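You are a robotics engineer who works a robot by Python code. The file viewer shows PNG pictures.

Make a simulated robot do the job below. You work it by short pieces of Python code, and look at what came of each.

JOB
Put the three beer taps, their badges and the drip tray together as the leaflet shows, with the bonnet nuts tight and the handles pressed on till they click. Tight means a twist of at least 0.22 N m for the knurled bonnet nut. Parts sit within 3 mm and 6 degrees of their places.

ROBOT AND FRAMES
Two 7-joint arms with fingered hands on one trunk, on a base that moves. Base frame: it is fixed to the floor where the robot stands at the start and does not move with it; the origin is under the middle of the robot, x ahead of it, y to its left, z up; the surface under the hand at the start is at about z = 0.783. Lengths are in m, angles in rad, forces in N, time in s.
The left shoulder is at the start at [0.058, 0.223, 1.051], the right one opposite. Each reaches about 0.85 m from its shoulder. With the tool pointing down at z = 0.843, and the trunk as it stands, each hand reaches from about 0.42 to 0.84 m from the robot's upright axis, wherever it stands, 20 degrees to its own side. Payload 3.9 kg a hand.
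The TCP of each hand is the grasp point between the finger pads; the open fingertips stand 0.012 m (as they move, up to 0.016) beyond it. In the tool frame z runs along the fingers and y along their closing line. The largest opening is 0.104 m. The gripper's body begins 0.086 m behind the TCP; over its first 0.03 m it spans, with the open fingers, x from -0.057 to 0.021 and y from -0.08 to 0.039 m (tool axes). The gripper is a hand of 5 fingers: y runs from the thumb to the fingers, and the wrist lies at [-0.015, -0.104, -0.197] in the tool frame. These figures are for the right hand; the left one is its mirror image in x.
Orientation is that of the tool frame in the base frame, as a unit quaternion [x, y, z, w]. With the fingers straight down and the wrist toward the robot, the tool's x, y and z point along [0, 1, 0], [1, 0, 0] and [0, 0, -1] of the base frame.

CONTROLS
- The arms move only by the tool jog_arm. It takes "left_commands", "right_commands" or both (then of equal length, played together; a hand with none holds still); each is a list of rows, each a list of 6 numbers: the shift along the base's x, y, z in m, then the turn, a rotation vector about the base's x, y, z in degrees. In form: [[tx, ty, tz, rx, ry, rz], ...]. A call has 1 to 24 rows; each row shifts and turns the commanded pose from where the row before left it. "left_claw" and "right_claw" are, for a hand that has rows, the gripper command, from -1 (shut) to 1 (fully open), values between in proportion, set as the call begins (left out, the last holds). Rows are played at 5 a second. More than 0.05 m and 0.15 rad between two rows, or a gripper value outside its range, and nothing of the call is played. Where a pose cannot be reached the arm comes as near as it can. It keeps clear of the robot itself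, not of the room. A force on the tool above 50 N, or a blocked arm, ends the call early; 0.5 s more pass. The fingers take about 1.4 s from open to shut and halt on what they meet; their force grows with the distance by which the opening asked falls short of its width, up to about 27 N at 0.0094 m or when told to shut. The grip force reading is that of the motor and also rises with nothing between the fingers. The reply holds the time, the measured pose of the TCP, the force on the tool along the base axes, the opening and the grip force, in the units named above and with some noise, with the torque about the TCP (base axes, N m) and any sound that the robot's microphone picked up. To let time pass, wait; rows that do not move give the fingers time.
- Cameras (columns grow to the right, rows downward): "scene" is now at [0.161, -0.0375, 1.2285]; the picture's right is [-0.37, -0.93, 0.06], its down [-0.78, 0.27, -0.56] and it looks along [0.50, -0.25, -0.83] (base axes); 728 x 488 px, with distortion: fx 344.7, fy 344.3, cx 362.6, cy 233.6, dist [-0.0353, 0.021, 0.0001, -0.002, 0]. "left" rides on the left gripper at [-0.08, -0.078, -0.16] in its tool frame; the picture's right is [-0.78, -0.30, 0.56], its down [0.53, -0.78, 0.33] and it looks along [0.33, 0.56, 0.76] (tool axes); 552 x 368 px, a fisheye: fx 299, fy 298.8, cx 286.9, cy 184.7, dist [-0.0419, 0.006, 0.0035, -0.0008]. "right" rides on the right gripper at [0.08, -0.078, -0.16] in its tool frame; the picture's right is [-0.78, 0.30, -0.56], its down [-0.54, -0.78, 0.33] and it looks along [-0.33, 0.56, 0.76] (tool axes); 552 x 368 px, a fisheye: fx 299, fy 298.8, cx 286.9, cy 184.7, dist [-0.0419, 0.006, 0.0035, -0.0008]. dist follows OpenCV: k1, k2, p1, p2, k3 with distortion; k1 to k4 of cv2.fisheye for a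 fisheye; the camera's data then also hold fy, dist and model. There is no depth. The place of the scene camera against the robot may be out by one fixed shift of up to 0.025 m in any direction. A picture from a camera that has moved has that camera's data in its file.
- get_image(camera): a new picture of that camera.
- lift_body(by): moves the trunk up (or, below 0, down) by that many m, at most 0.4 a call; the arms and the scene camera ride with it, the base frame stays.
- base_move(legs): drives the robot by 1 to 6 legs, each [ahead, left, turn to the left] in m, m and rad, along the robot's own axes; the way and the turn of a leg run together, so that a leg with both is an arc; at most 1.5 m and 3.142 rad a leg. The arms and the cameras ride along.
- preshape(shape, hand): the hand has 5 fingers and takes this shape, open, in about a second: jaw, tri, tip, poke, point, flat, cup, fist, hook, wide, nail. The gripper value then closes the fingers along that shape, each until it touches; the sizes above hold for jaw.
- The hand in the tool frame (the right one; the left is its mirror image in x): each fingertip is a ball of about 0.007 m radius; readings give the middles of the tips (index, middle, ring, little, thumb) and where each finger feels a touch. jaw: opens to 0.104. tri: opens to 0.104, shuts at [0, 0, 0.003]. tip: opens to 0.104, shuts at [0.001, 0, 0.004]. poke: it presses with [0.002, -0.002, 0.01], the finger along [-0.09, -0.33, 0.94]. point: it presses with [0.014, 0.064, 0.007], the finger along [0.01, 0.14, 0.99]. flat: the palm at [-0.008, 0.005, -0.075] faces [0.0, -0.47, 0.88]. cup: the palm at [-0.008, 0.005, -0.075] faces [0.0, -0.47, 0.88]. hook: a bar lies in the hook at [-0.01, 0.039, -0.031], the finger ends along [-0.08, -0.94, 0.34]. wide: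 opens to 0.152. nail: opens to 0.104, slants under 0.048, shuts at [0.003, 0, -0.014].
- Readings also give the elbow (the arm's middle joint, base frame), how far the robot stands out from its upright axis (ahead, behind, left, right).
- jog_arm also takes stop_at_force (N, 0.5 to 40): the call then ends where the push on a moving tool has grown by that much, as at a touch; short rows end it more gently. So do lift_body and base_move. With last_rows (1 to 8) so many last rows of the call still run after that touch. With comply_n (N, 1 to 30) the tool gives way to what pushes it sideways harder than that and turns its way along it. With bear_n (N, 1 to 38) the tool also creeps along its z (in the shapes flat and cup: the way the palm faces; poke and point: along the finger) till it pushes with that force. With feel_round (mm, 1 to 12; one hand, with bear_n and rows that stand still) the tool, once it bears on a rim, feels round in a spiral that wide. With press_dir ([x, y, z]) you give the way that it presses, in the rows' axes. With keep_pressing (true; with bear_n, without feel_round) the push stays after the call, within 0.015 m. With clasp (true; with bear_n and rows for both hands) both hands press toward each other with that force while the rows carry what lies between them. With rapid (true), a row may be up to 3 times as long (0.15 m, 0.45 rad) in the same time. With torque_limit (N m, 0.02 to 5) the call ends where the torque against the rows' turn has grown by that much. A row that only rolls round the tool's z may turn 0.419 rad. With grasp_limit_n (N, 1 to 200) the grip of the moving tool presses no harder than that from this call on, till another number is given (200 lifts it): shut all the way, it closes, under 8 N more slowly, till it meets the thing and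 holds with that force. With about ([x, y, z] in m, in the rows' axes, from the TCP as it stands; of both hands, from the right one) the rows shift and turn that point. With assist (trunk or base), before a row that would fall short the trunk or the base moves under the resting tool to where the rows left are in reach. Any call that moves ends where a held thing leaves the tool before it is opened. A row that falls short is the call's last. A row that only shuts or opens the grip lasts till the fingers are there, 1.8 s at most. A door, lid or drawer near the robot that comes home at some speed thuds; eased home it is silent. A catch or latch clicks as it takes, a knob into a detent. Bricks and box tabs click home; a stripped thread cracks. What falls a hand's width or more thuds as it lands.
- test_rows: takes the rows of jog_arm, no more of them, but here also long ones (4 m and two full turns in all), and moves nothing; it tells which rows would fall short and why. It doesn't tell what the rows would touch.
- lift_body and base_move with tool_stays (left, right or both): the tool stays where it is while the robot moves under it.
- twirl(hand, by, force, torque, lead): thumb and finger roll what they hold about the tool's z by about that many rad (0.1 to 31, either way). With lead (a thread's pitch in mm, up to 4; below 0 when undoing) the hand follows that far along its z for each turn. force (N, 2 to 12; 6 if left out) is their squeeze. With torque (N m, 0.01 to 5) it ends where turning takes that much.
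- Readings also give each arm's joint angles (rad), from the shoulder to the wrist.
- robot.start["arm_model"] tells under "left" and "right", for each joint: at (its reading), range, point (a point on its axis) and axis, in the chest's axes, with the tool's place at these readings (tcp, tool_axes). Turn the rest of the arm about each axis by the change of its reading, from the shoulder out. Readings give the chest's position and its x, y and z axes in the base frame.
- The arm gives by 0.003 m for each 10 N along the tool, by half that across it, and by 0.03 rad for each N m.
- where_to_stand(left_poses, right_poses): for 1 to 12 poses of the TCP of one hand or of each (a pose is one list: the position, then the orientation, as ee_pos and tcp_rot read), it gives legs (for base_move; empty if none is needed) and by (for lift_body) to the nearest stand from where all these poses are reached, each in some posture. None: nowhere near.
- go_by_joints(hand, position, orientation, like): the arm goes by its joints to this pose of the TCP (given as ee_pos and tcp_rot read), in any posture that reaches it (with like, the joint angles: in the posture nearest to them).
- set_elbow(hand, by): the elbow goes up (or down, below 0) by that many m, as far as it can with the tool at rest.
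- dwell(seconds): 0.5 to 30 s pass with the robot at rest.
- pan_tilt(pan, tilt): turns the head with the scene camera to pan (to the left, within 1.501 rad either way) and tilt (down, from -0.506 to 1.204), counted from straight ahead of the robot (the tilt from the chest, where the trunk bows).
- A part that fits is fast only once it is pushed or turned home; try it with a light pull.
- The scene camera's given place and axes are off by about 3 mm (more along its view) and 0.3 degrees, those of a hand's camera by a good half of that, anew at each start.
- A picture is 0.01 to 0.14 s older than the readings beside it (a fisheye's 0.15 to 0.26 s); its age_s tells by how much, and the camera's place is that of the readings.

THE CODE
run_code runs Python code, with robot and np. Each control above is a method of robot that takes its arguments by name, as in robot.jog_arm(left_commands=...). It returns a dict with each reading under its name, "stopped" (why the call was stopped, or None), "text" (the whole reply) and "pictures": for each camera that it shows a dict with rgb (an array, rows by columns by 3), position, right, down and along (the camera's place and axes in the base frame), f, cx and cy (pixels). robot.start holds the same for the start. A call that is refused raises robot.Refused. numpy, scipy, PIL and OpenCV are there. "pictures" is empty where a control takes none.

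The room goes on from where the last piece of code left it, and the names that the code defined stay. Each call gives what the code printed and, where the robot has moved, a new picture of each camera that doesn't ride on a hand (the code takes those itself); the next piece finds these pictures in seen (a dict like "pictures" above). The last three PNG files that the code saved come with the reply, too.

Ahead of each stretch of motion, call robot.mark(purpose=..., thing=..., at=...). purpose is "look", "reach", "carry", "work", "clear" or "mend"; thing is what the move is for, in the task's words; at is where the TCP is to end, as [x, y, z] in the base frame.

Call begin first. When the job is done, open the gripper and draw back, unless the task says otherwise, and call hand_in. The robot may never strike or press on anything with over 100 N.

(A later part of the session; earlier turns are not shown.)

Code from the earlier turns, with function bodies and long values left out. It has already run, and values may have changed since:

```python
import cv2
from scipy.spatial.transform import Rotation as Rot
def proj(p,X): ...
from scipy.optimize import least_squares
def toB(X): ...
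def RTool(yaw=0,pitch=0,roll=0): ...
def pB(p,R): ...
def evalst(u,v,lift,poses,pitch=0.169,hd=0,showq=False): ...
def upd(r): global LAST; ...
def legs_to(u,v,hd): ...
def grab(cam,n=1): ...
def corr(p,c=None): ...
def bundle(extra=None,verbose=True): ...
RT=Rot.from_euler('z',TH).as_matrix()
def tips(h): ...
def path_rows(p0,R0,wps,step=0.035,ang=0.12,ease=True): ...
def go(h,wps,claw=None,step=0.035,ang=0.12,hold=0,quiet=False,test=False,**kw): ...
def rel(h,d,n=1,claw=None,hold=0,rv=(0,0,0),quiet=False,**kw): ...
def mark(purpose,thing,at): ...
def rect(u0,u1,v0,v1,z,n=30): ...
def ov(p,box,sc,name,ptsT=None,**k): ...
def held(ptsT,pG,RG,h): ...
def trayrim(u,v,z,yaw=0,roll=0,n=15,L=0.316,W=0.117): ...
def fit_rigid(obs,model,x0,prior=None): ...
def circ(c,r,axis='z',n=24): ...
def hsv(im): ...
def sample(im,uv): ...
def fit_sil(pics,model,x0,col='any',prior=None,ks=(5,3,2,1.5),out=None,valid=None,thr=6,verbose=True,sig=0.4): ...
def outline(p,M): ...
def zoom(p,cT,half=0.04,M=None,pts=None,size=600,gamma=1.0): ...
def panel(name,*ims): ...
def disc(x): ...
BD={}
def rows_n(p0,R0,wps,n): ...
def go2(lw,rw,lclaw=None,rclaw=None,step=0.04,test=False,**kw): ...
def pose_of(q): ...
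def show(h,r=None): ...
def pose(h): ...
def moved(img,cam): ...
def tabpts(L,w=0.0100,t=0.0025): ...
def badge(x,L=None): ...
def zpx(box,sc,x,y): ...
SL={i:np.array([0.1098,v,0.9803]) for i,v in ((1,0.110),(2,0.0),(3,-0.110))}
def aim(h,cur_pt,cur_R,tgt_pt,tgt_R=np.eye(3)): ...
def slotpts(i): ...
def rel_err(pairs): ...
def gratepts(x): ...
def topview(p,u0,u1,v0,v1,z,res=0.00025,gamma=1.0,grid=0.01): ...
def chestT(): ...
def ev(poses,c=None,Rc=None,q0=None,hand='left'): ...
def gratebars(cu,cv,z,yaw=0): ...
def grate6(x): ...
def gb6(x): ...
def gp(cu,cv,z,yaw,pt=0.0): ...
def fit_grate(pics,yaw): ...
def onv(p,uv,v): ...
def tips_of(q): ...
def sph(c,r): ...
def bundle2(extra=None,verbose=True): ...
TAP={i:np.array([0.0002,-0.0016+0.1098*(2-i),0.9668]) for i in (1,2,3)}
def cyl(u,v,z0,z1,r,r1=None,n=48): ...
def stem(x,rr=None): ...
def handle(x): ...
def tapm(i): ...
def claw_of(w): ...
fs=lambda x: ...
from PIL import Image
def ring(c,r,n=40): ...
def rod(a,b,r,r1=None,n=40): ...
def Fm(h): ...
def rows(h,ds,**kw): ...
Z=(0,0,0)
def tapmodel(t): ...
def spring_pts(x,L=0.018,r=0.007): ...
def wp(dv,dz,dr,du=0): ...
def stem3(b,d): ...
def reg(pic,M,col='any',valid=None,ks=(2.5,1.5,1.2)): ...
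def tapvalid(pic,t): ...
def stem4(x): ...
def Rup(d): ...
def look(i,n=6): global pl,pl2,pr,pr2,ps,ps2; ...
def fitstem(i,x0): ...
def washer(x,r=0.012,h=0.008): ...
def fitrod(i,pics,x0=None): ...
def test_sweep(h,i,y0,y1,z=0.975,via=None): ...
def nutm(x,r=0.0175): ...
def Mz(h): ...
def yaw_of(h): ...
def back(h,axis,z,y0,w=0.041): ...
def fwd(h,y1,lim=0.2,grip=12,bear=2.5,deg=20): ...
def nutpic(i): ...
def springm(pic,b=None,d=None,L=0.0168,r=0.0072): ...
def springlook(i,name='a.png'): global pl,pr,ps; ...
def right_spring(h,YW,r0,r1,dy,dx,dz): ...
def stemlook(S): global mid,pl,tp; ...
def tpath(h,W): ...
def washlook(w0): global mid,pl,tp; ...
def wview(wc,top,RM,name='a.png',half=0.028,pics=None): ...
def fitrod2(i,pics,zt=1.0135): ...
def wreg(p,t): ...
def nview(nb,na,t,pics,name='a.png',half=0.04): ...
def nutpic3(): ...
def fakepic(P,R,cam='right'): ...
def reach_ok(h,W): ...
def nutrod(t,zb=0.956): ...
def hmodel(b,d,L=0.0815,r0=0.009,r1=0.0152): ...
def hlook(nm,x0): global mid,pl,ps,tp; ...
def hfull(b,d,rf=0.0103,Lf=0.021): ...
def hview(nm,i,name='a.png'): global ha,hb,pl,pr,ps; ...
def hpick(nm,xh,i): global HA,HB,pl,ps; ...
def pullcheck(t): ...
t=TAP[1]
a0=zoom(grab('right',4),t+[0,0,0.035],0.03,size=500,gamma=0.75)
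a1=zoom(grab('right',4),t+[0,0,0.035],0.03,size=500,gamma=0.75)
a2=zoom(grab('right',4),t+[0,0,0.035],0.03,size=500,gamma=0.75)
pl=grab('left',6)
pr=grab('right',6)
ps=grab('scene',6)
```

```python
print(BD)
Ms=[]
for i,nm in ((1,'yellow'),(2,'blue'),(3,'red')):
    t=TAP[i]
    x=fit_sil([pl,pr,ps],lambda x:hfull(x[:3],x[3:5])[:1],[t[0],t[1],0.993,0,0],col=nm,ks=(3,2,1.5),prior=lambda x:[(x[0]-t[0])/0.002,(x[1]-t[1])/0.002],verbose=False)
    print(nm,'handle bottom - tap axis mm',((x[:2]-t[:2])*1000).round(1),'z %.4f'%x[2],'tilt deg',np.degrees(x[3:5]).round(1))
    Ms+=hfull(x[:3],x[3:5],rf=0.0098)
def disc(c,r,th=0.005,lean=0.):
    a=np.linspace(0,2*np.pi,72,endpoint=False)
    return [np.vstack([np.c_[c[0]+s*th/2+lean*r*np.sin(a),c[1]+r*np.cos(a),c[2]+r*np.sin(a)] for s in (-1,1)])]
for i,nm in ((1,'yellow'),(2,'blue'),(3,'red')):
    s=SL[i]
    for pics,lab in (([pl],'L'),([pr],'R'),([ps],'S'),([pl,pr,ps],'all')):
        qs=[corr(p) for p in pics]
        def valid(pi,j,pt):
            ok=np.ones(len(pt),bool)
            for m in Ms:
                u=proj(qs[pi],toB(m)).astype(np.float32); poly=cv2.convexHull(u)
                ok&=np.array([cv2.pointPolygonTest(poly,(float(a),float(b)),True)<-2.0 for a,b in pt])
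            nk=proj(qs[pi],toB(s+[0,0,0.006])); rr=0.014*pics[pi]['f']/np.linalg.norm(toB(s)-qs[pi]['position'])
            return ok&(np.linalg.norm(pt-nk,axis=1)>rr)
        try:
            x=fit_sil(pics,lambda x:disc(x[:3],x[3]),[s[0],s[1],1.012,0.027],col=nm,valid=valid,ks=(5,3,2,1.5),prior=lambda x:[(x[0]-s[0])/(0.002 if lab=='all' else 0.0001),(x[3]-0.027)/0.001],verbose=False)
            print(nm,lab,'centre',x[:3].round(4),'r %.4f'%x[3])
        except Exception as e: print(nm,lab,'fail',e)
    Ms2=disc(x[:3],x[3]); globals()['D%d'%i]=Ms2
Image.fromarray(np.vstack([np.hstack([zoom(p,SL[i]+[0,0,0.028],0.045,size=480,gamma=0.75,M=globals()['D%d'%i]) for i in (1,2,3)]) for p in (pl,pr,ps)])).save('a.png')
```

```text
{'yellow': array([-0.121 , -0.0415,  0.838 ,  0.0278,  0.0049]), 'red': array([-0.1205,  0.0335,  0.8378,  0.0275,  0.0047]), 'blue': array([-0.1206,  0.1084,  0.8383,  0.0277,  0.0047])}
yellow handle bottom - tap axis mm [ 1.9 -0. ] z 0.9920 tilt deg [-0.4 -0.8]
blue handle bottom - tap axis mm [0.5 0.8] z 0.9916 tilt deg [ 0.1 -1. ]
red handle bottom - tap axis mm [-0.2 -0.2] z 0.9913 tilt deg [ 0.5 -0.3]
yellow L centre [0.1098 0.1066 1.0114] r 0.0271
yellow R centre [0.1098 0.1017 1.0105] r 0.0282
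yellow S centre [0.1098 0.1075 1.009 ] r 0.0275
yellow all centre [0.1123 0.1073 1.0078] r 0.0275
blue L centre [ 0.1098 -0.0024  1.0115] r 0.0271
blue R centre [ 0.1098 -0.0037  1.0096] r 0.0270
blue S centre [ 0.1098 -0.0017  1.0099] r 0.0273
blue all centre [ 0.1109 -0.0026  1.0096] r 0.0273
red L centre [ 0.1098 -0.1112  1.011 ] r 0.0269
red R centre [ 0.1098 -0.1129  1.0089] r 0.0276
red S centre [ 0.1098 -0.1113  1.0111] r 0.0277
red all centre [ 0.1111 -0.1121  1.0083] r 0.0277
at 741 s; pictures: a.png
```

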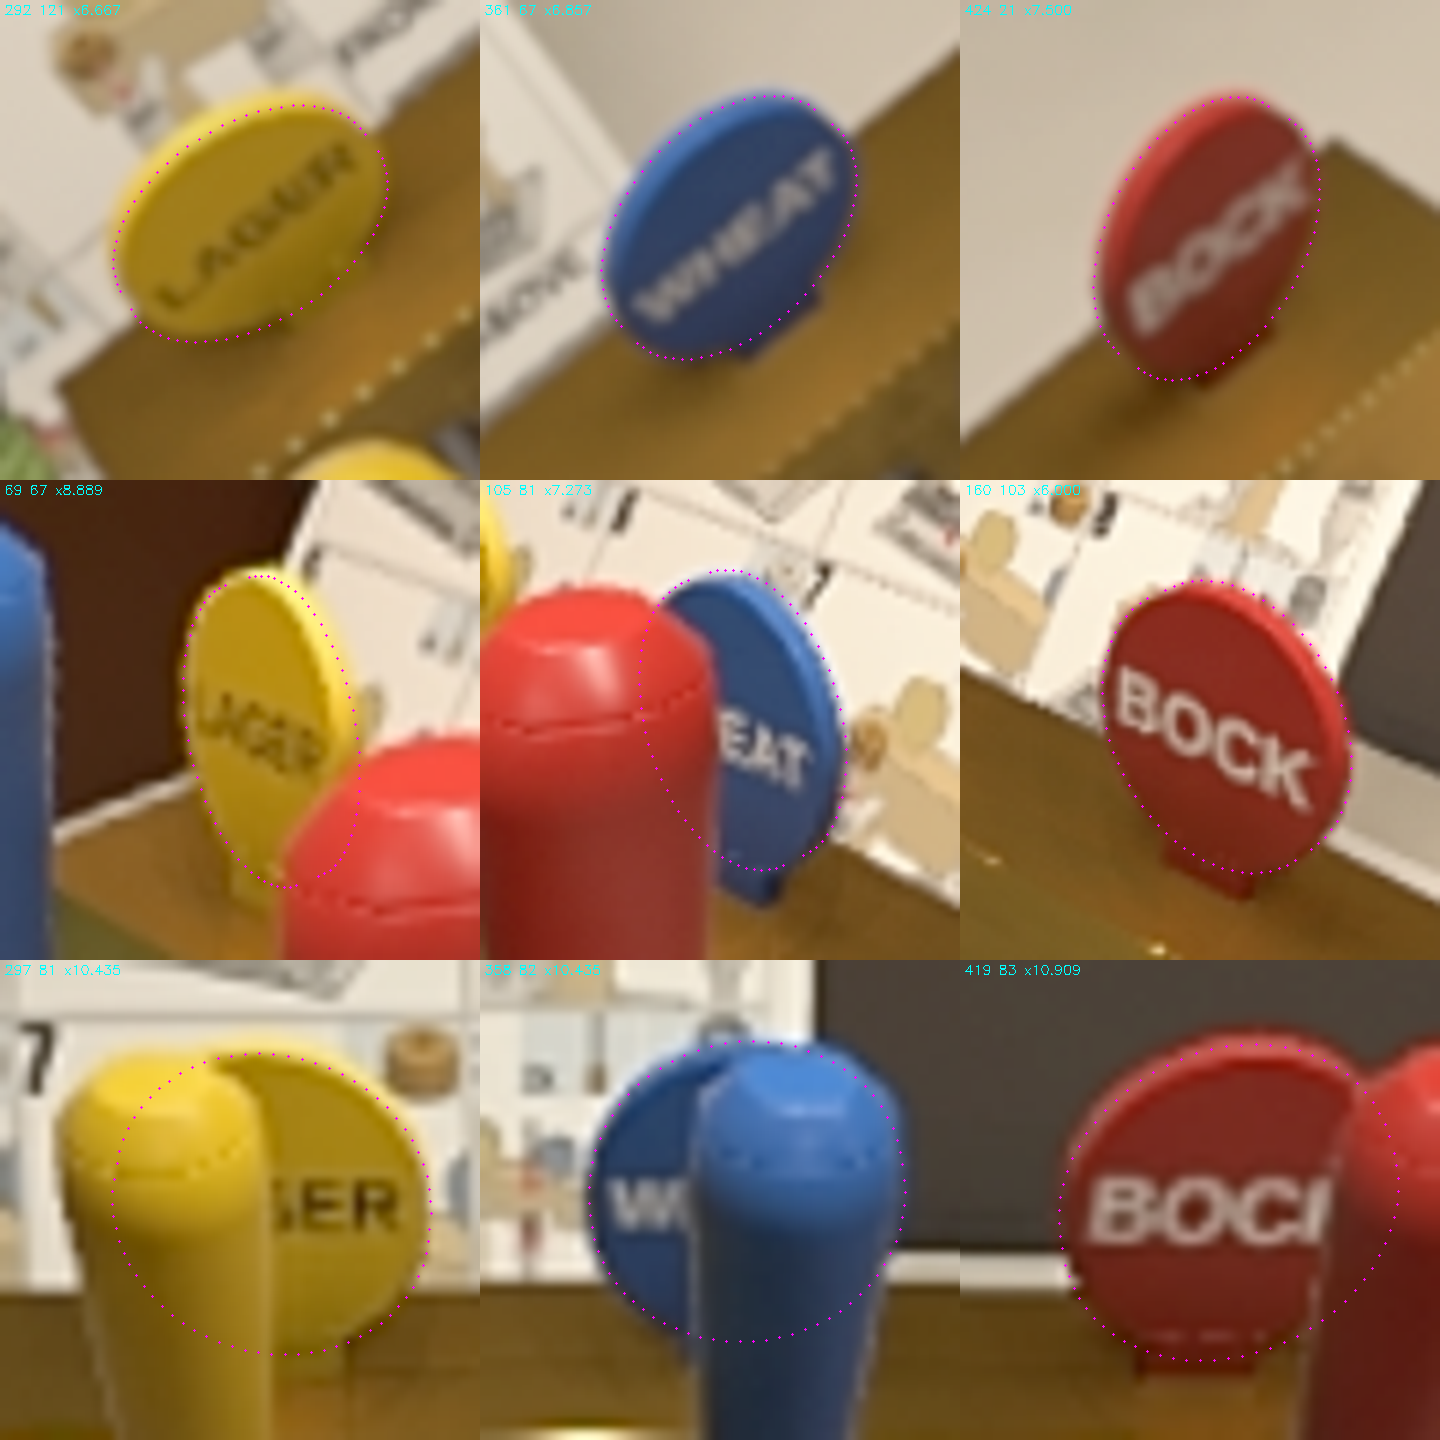

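```python
DD={i:disc([0.1105,TAP[i][1],1.0105],0.0276) for i in (1,2,3)}
Image.fromarray(np.vstack([np.hstack([zoom(p,np.array([0.11,TAP[i][1],1.007]),0.04,size=500,gamma=1.0,M=DD[i]) for i in (1,2,3)]) for p in (pl,pr,ps)])).save('a.png')
def lin_rows(h,P,R,n):
    p,R0=pose(h); d=(np.array(P)-p)/n; rv=np.degrees(Rot.from_matrix(R@R0.T).as_rotvec())/n
    return [np.r_[RT@d,RT@rv].tolist()]*n
PL=np.array([-0.13,0.30,1.13]); PR=np.array([-0.09,-0.31,1.08])
rl=lin_rows('left',PL,RTool(0,10,0),7); rr=lin_rows('right',PR,RTool(0,15,10),7)
print(robot.test_rows(left_commands=rl,right_commands=rr)['text'][:500])
```

```text
every row is in reach
left fingertips at the last pose, as now bent (base frame): [[0.439, -0.006, 1.131], [0.446, 0.01, 1.131], [0.408, 0.044, 1.183], [0.41, 0.055, 1.189], [0.384, 0.028, 1.121]]
right fingertips at the last pose, as now bent (base frame): [[0.244, -0.564, 1.087], [0.238, -0.58, 1.084], [0.181, -0.584, 1.127], [0.173, -0.595, 1.131], [0.185, -0.548, 1.07]]
at 741 s; pictures: scene, a.png
```

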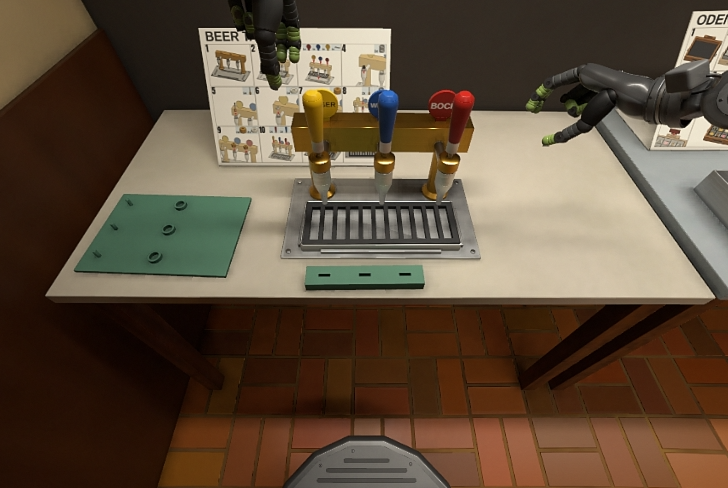

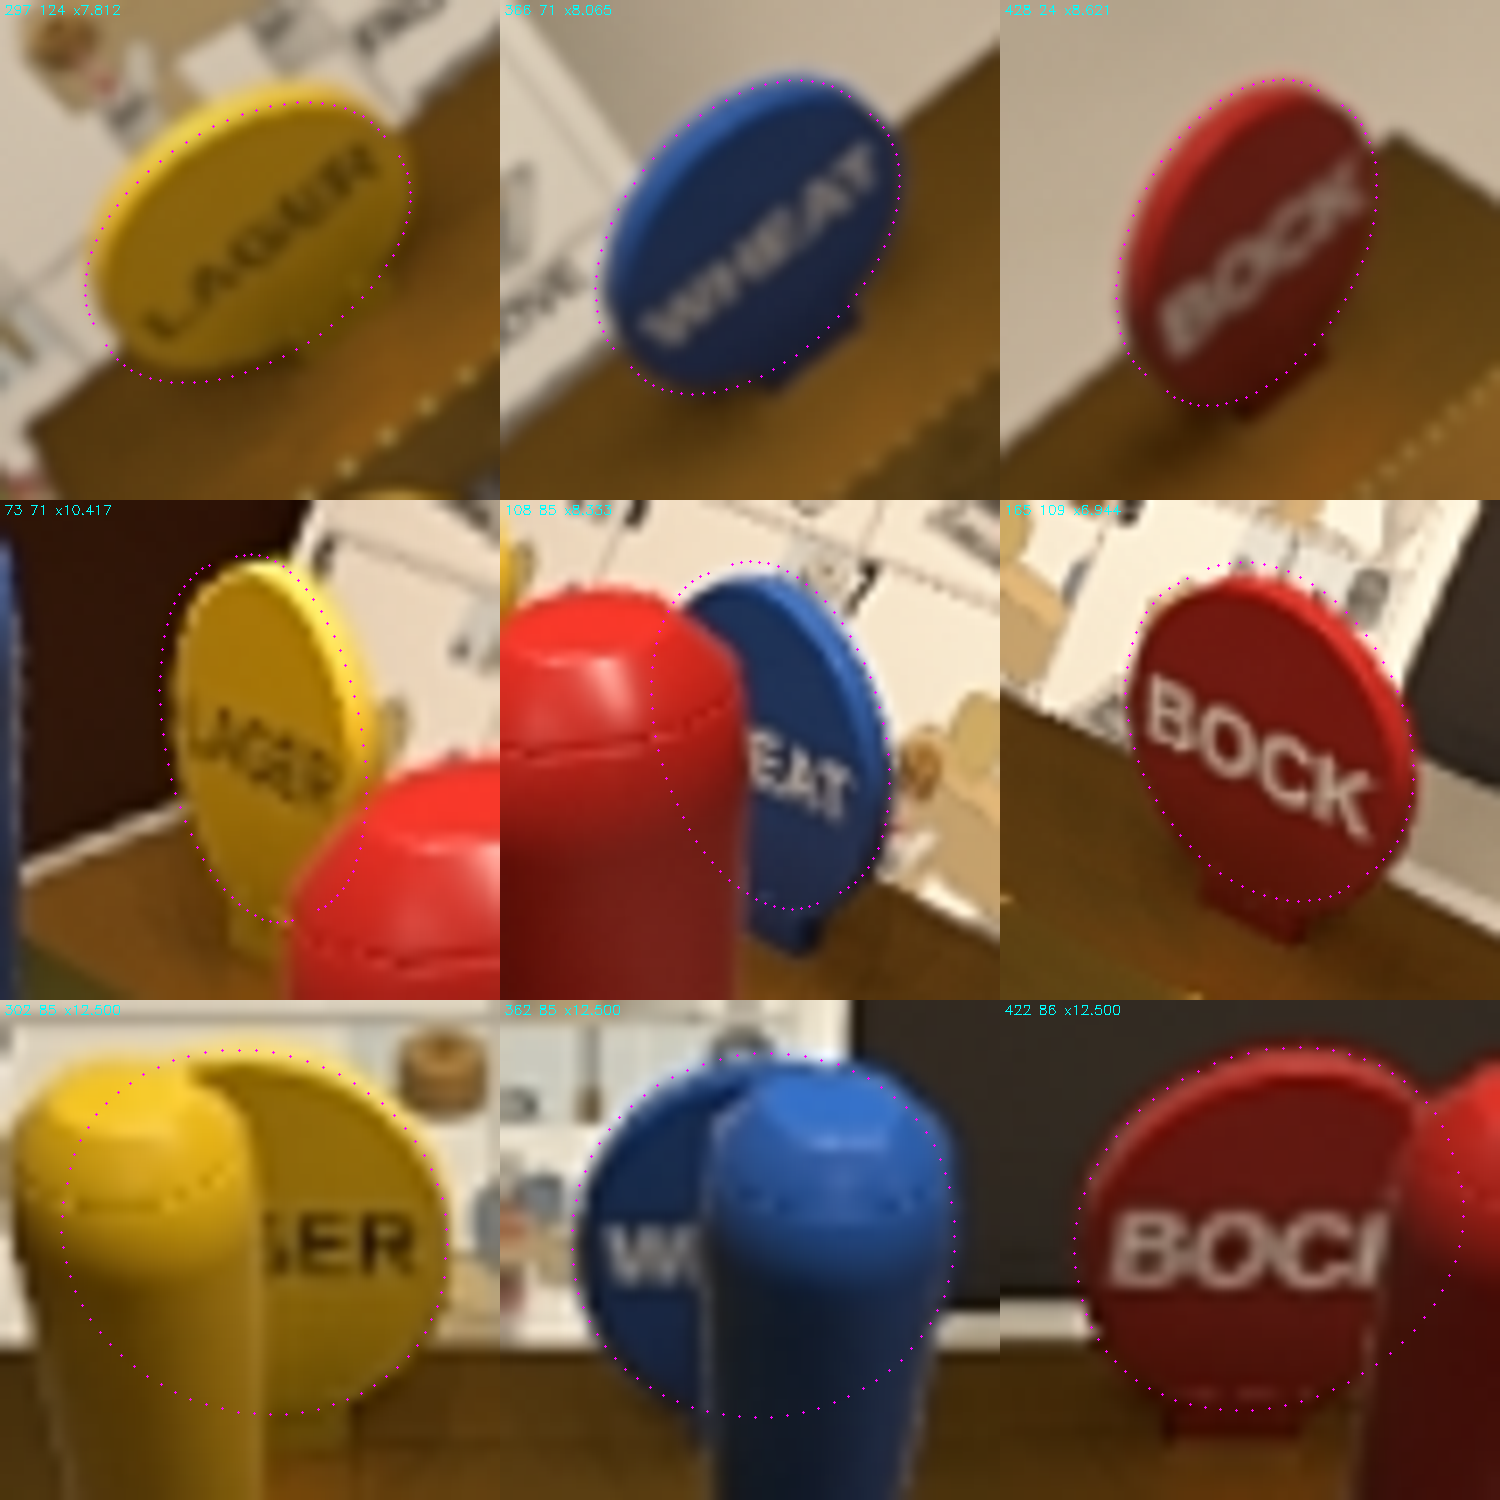

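```python
pl=grab('left',12); pr=grab('right',12); ps=grab('scene',12)
def edge_pts(p,i,nm,angs):
    "outer silhouette points of a badge by the strongest chroma step near the model"
    q=corr(p); im=p['rgbf']; M=DD[i][0]; U=proj(q,toB(M)).astype(np.float32); H=cv2.convexHull(U).reshape(-1,2); c=H.mean(0)
    tot=im.sum(2)+30
    ch={'yellow':(0.5*(im[...,0]+im[...,1])-im[...,2]),'blue':(im[...,2]-im[...,0]),'red':(im[...,0]-0.5*(im[...,1]+im[...,2]))}[nm]
    out=[]
    for k in range(len(H)):
        a,b=H[k],H[(k+1)%len(H)]; m=(a+b)/2; tv=(b-a)/max(1e-6,np.linalg.norm(b-a)); n=np.array([tv[1],-tv[0]]); n*=np.sign(n@(m-c))
        if any(cv2.pointPolygonTest(cv2.convexHull(proj(q,toB(mm)).astype(np.float32)),(float(m[0]),float(m[1])),True)>-4 for mm in Ms): continue
        s=np.arange(-5,5.01,0.2); P=m+s[:,None]*n
        f=cv2.remap(ch.astype(np.float32),P[:,0].astype(np.float32)[None],P[:,1].astype(np.float32)[None],cv2.INTER_LINEAR)[0]
        hi=f[:30].max(); lo=f[-6:].mean()
        if hi-lo<35 or (nm=='yellow' and lo>45): continue
        j=np.where(f>(hi+lo)/2)[0].max()
        if j>=len(s)-2: continue
        e=s[j]+0.2*(f[j]-(hi+lo)/2)/(f[j]-f[j+1]+1e-9); out.append((m+e*n,n))
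    return q,out
res={}
for i,nm in ((1,'yellow'),(2,'blue'),(3,'red')):
    E=[edge_pts(p,i,nm,None) for p in (pl,pr,ps)]
    def f(x):
        r=[]; M=disc([x[0],x[1],x[2]],x[3],lean=(x[0]-0.1105)/0.038)[0]
        for q,o in E:
            U=proj(q,toB(M))
            r+=[(U@n).max()-e@n for e,n in o]
        return np.r_[np.array(r)/0.3,(x[3]-0.0276)/0.0002]
    s_=least_squares(f,[0.1105,TAP[i][1],1.0105,0.0276],loss='soft_l1',x_scale=0.001)
    x=s_.x; res[nm]=x; print(nm,[len(o) for q,o in E],'du %.1f dv %.1f z %.1f r %.1f'%((x[0]-0.1105)*1e3,(x[1]-TAP[i][1])*1e3,x[2]*1e3,x[3]*1e3),'med res',np.median(np.abs(s_.fun))*0.3)
```

```text
yellow [35, 41, 16] du 1.8 dv -1.8 z 1010.0 r 27.5 med res 0.28272975527670496
blue [74, 40, 28] du 0.2 dv -1.0 z 1009.5 r 27.7 med res 0.3781202501799612
red [34, 47, 29] du 0.3 dv -0.5 z 1009.2 r 27.7 med res 0.34713474709150116
at 741 s; pictures: none, as the robot has not moved
```

```python
mark('clear','beer taps',PL)
r=upd(robot.jog_arm(left_commands=rl,right_commands=rr,left_claw=1.0,right_claw=1.0)); show('left'); show('right')
ps=grab('scene',8)
Image.fromarray(zoom(ps,np.array([0.03,0,0.93]),0.23,size=1200,gamma=0.8)).save('a.png')
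pl=grab('left',5); pr=grab('right',5)
Image.fromarray(np.hstack([cv2.resize(p['rgb'],(966,644),interpolation=cv2.INTER_CUBIC) for p in (pl,pr)])).save('b.png')
```

```text
left t743.8 pos [-0.1292  0.2988  1.1304] (rd [-0.5 -0.  -0.6] ) ypr [-0.1 10.   0.2] F [-1.3 -0.2  0.7] M [0.03 0.   0.  ] w 0.1016 gf 0.1 elb [-0.43  0.55  1.21] q [ 1.97  1.24 -1.41  2.2  -1.86  1.43 -2.18] 
right t743.8 pos [-0.0898 -0.3088  1.0817] (rd [ 0.8  0.  -0.1] ) ypr [-0. 15. 10.] F [0.7 0.9 0.7] M [ 0.01  0.01 -0.03] w 0.0978 gf 0.1 elb [-0.48 -0.53  1.16] q [ 1.61  1.44 -1.27  2.1  -1.9   1.01 -2.35]
at 745 s; pictures: scene, a.png, b.png
```

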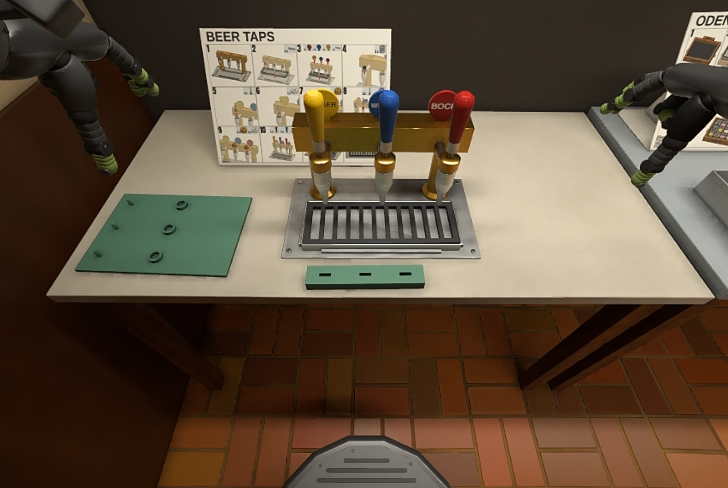

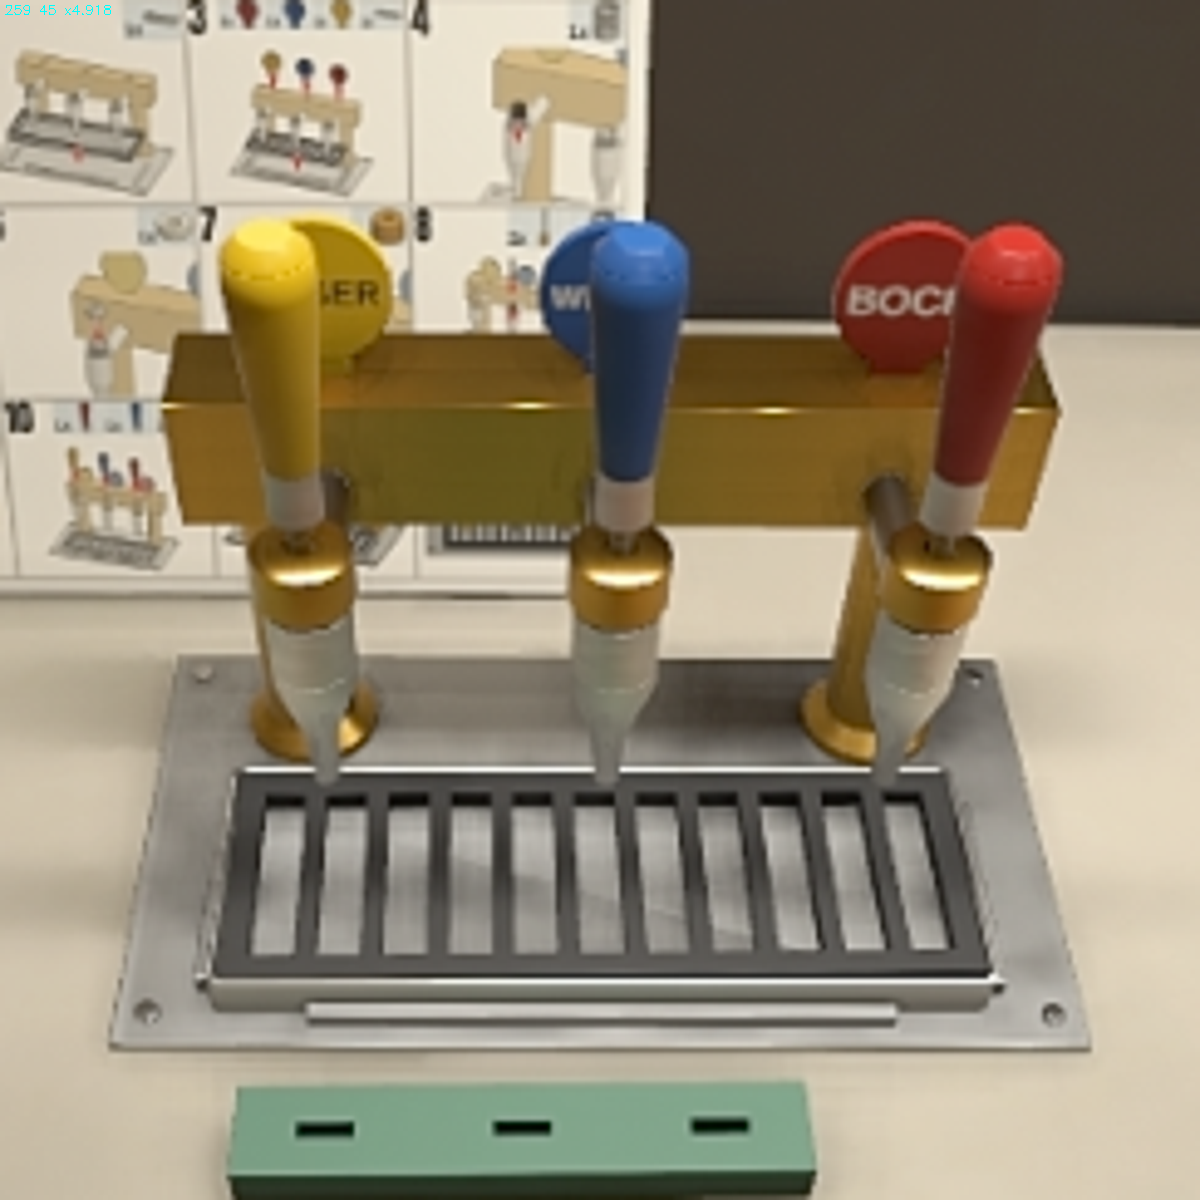

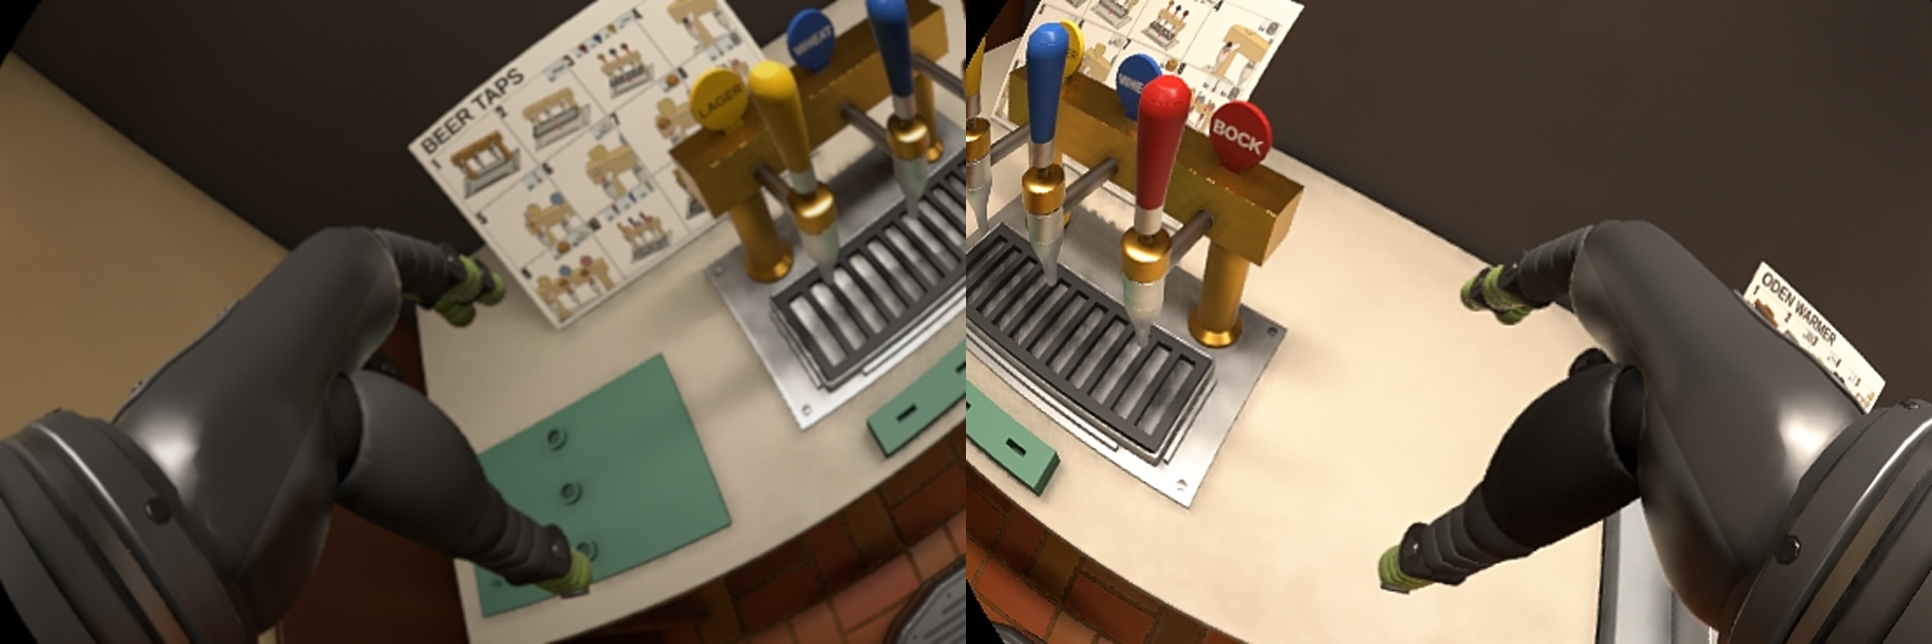

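Request:
hand_in()

```text
Handed in.
```

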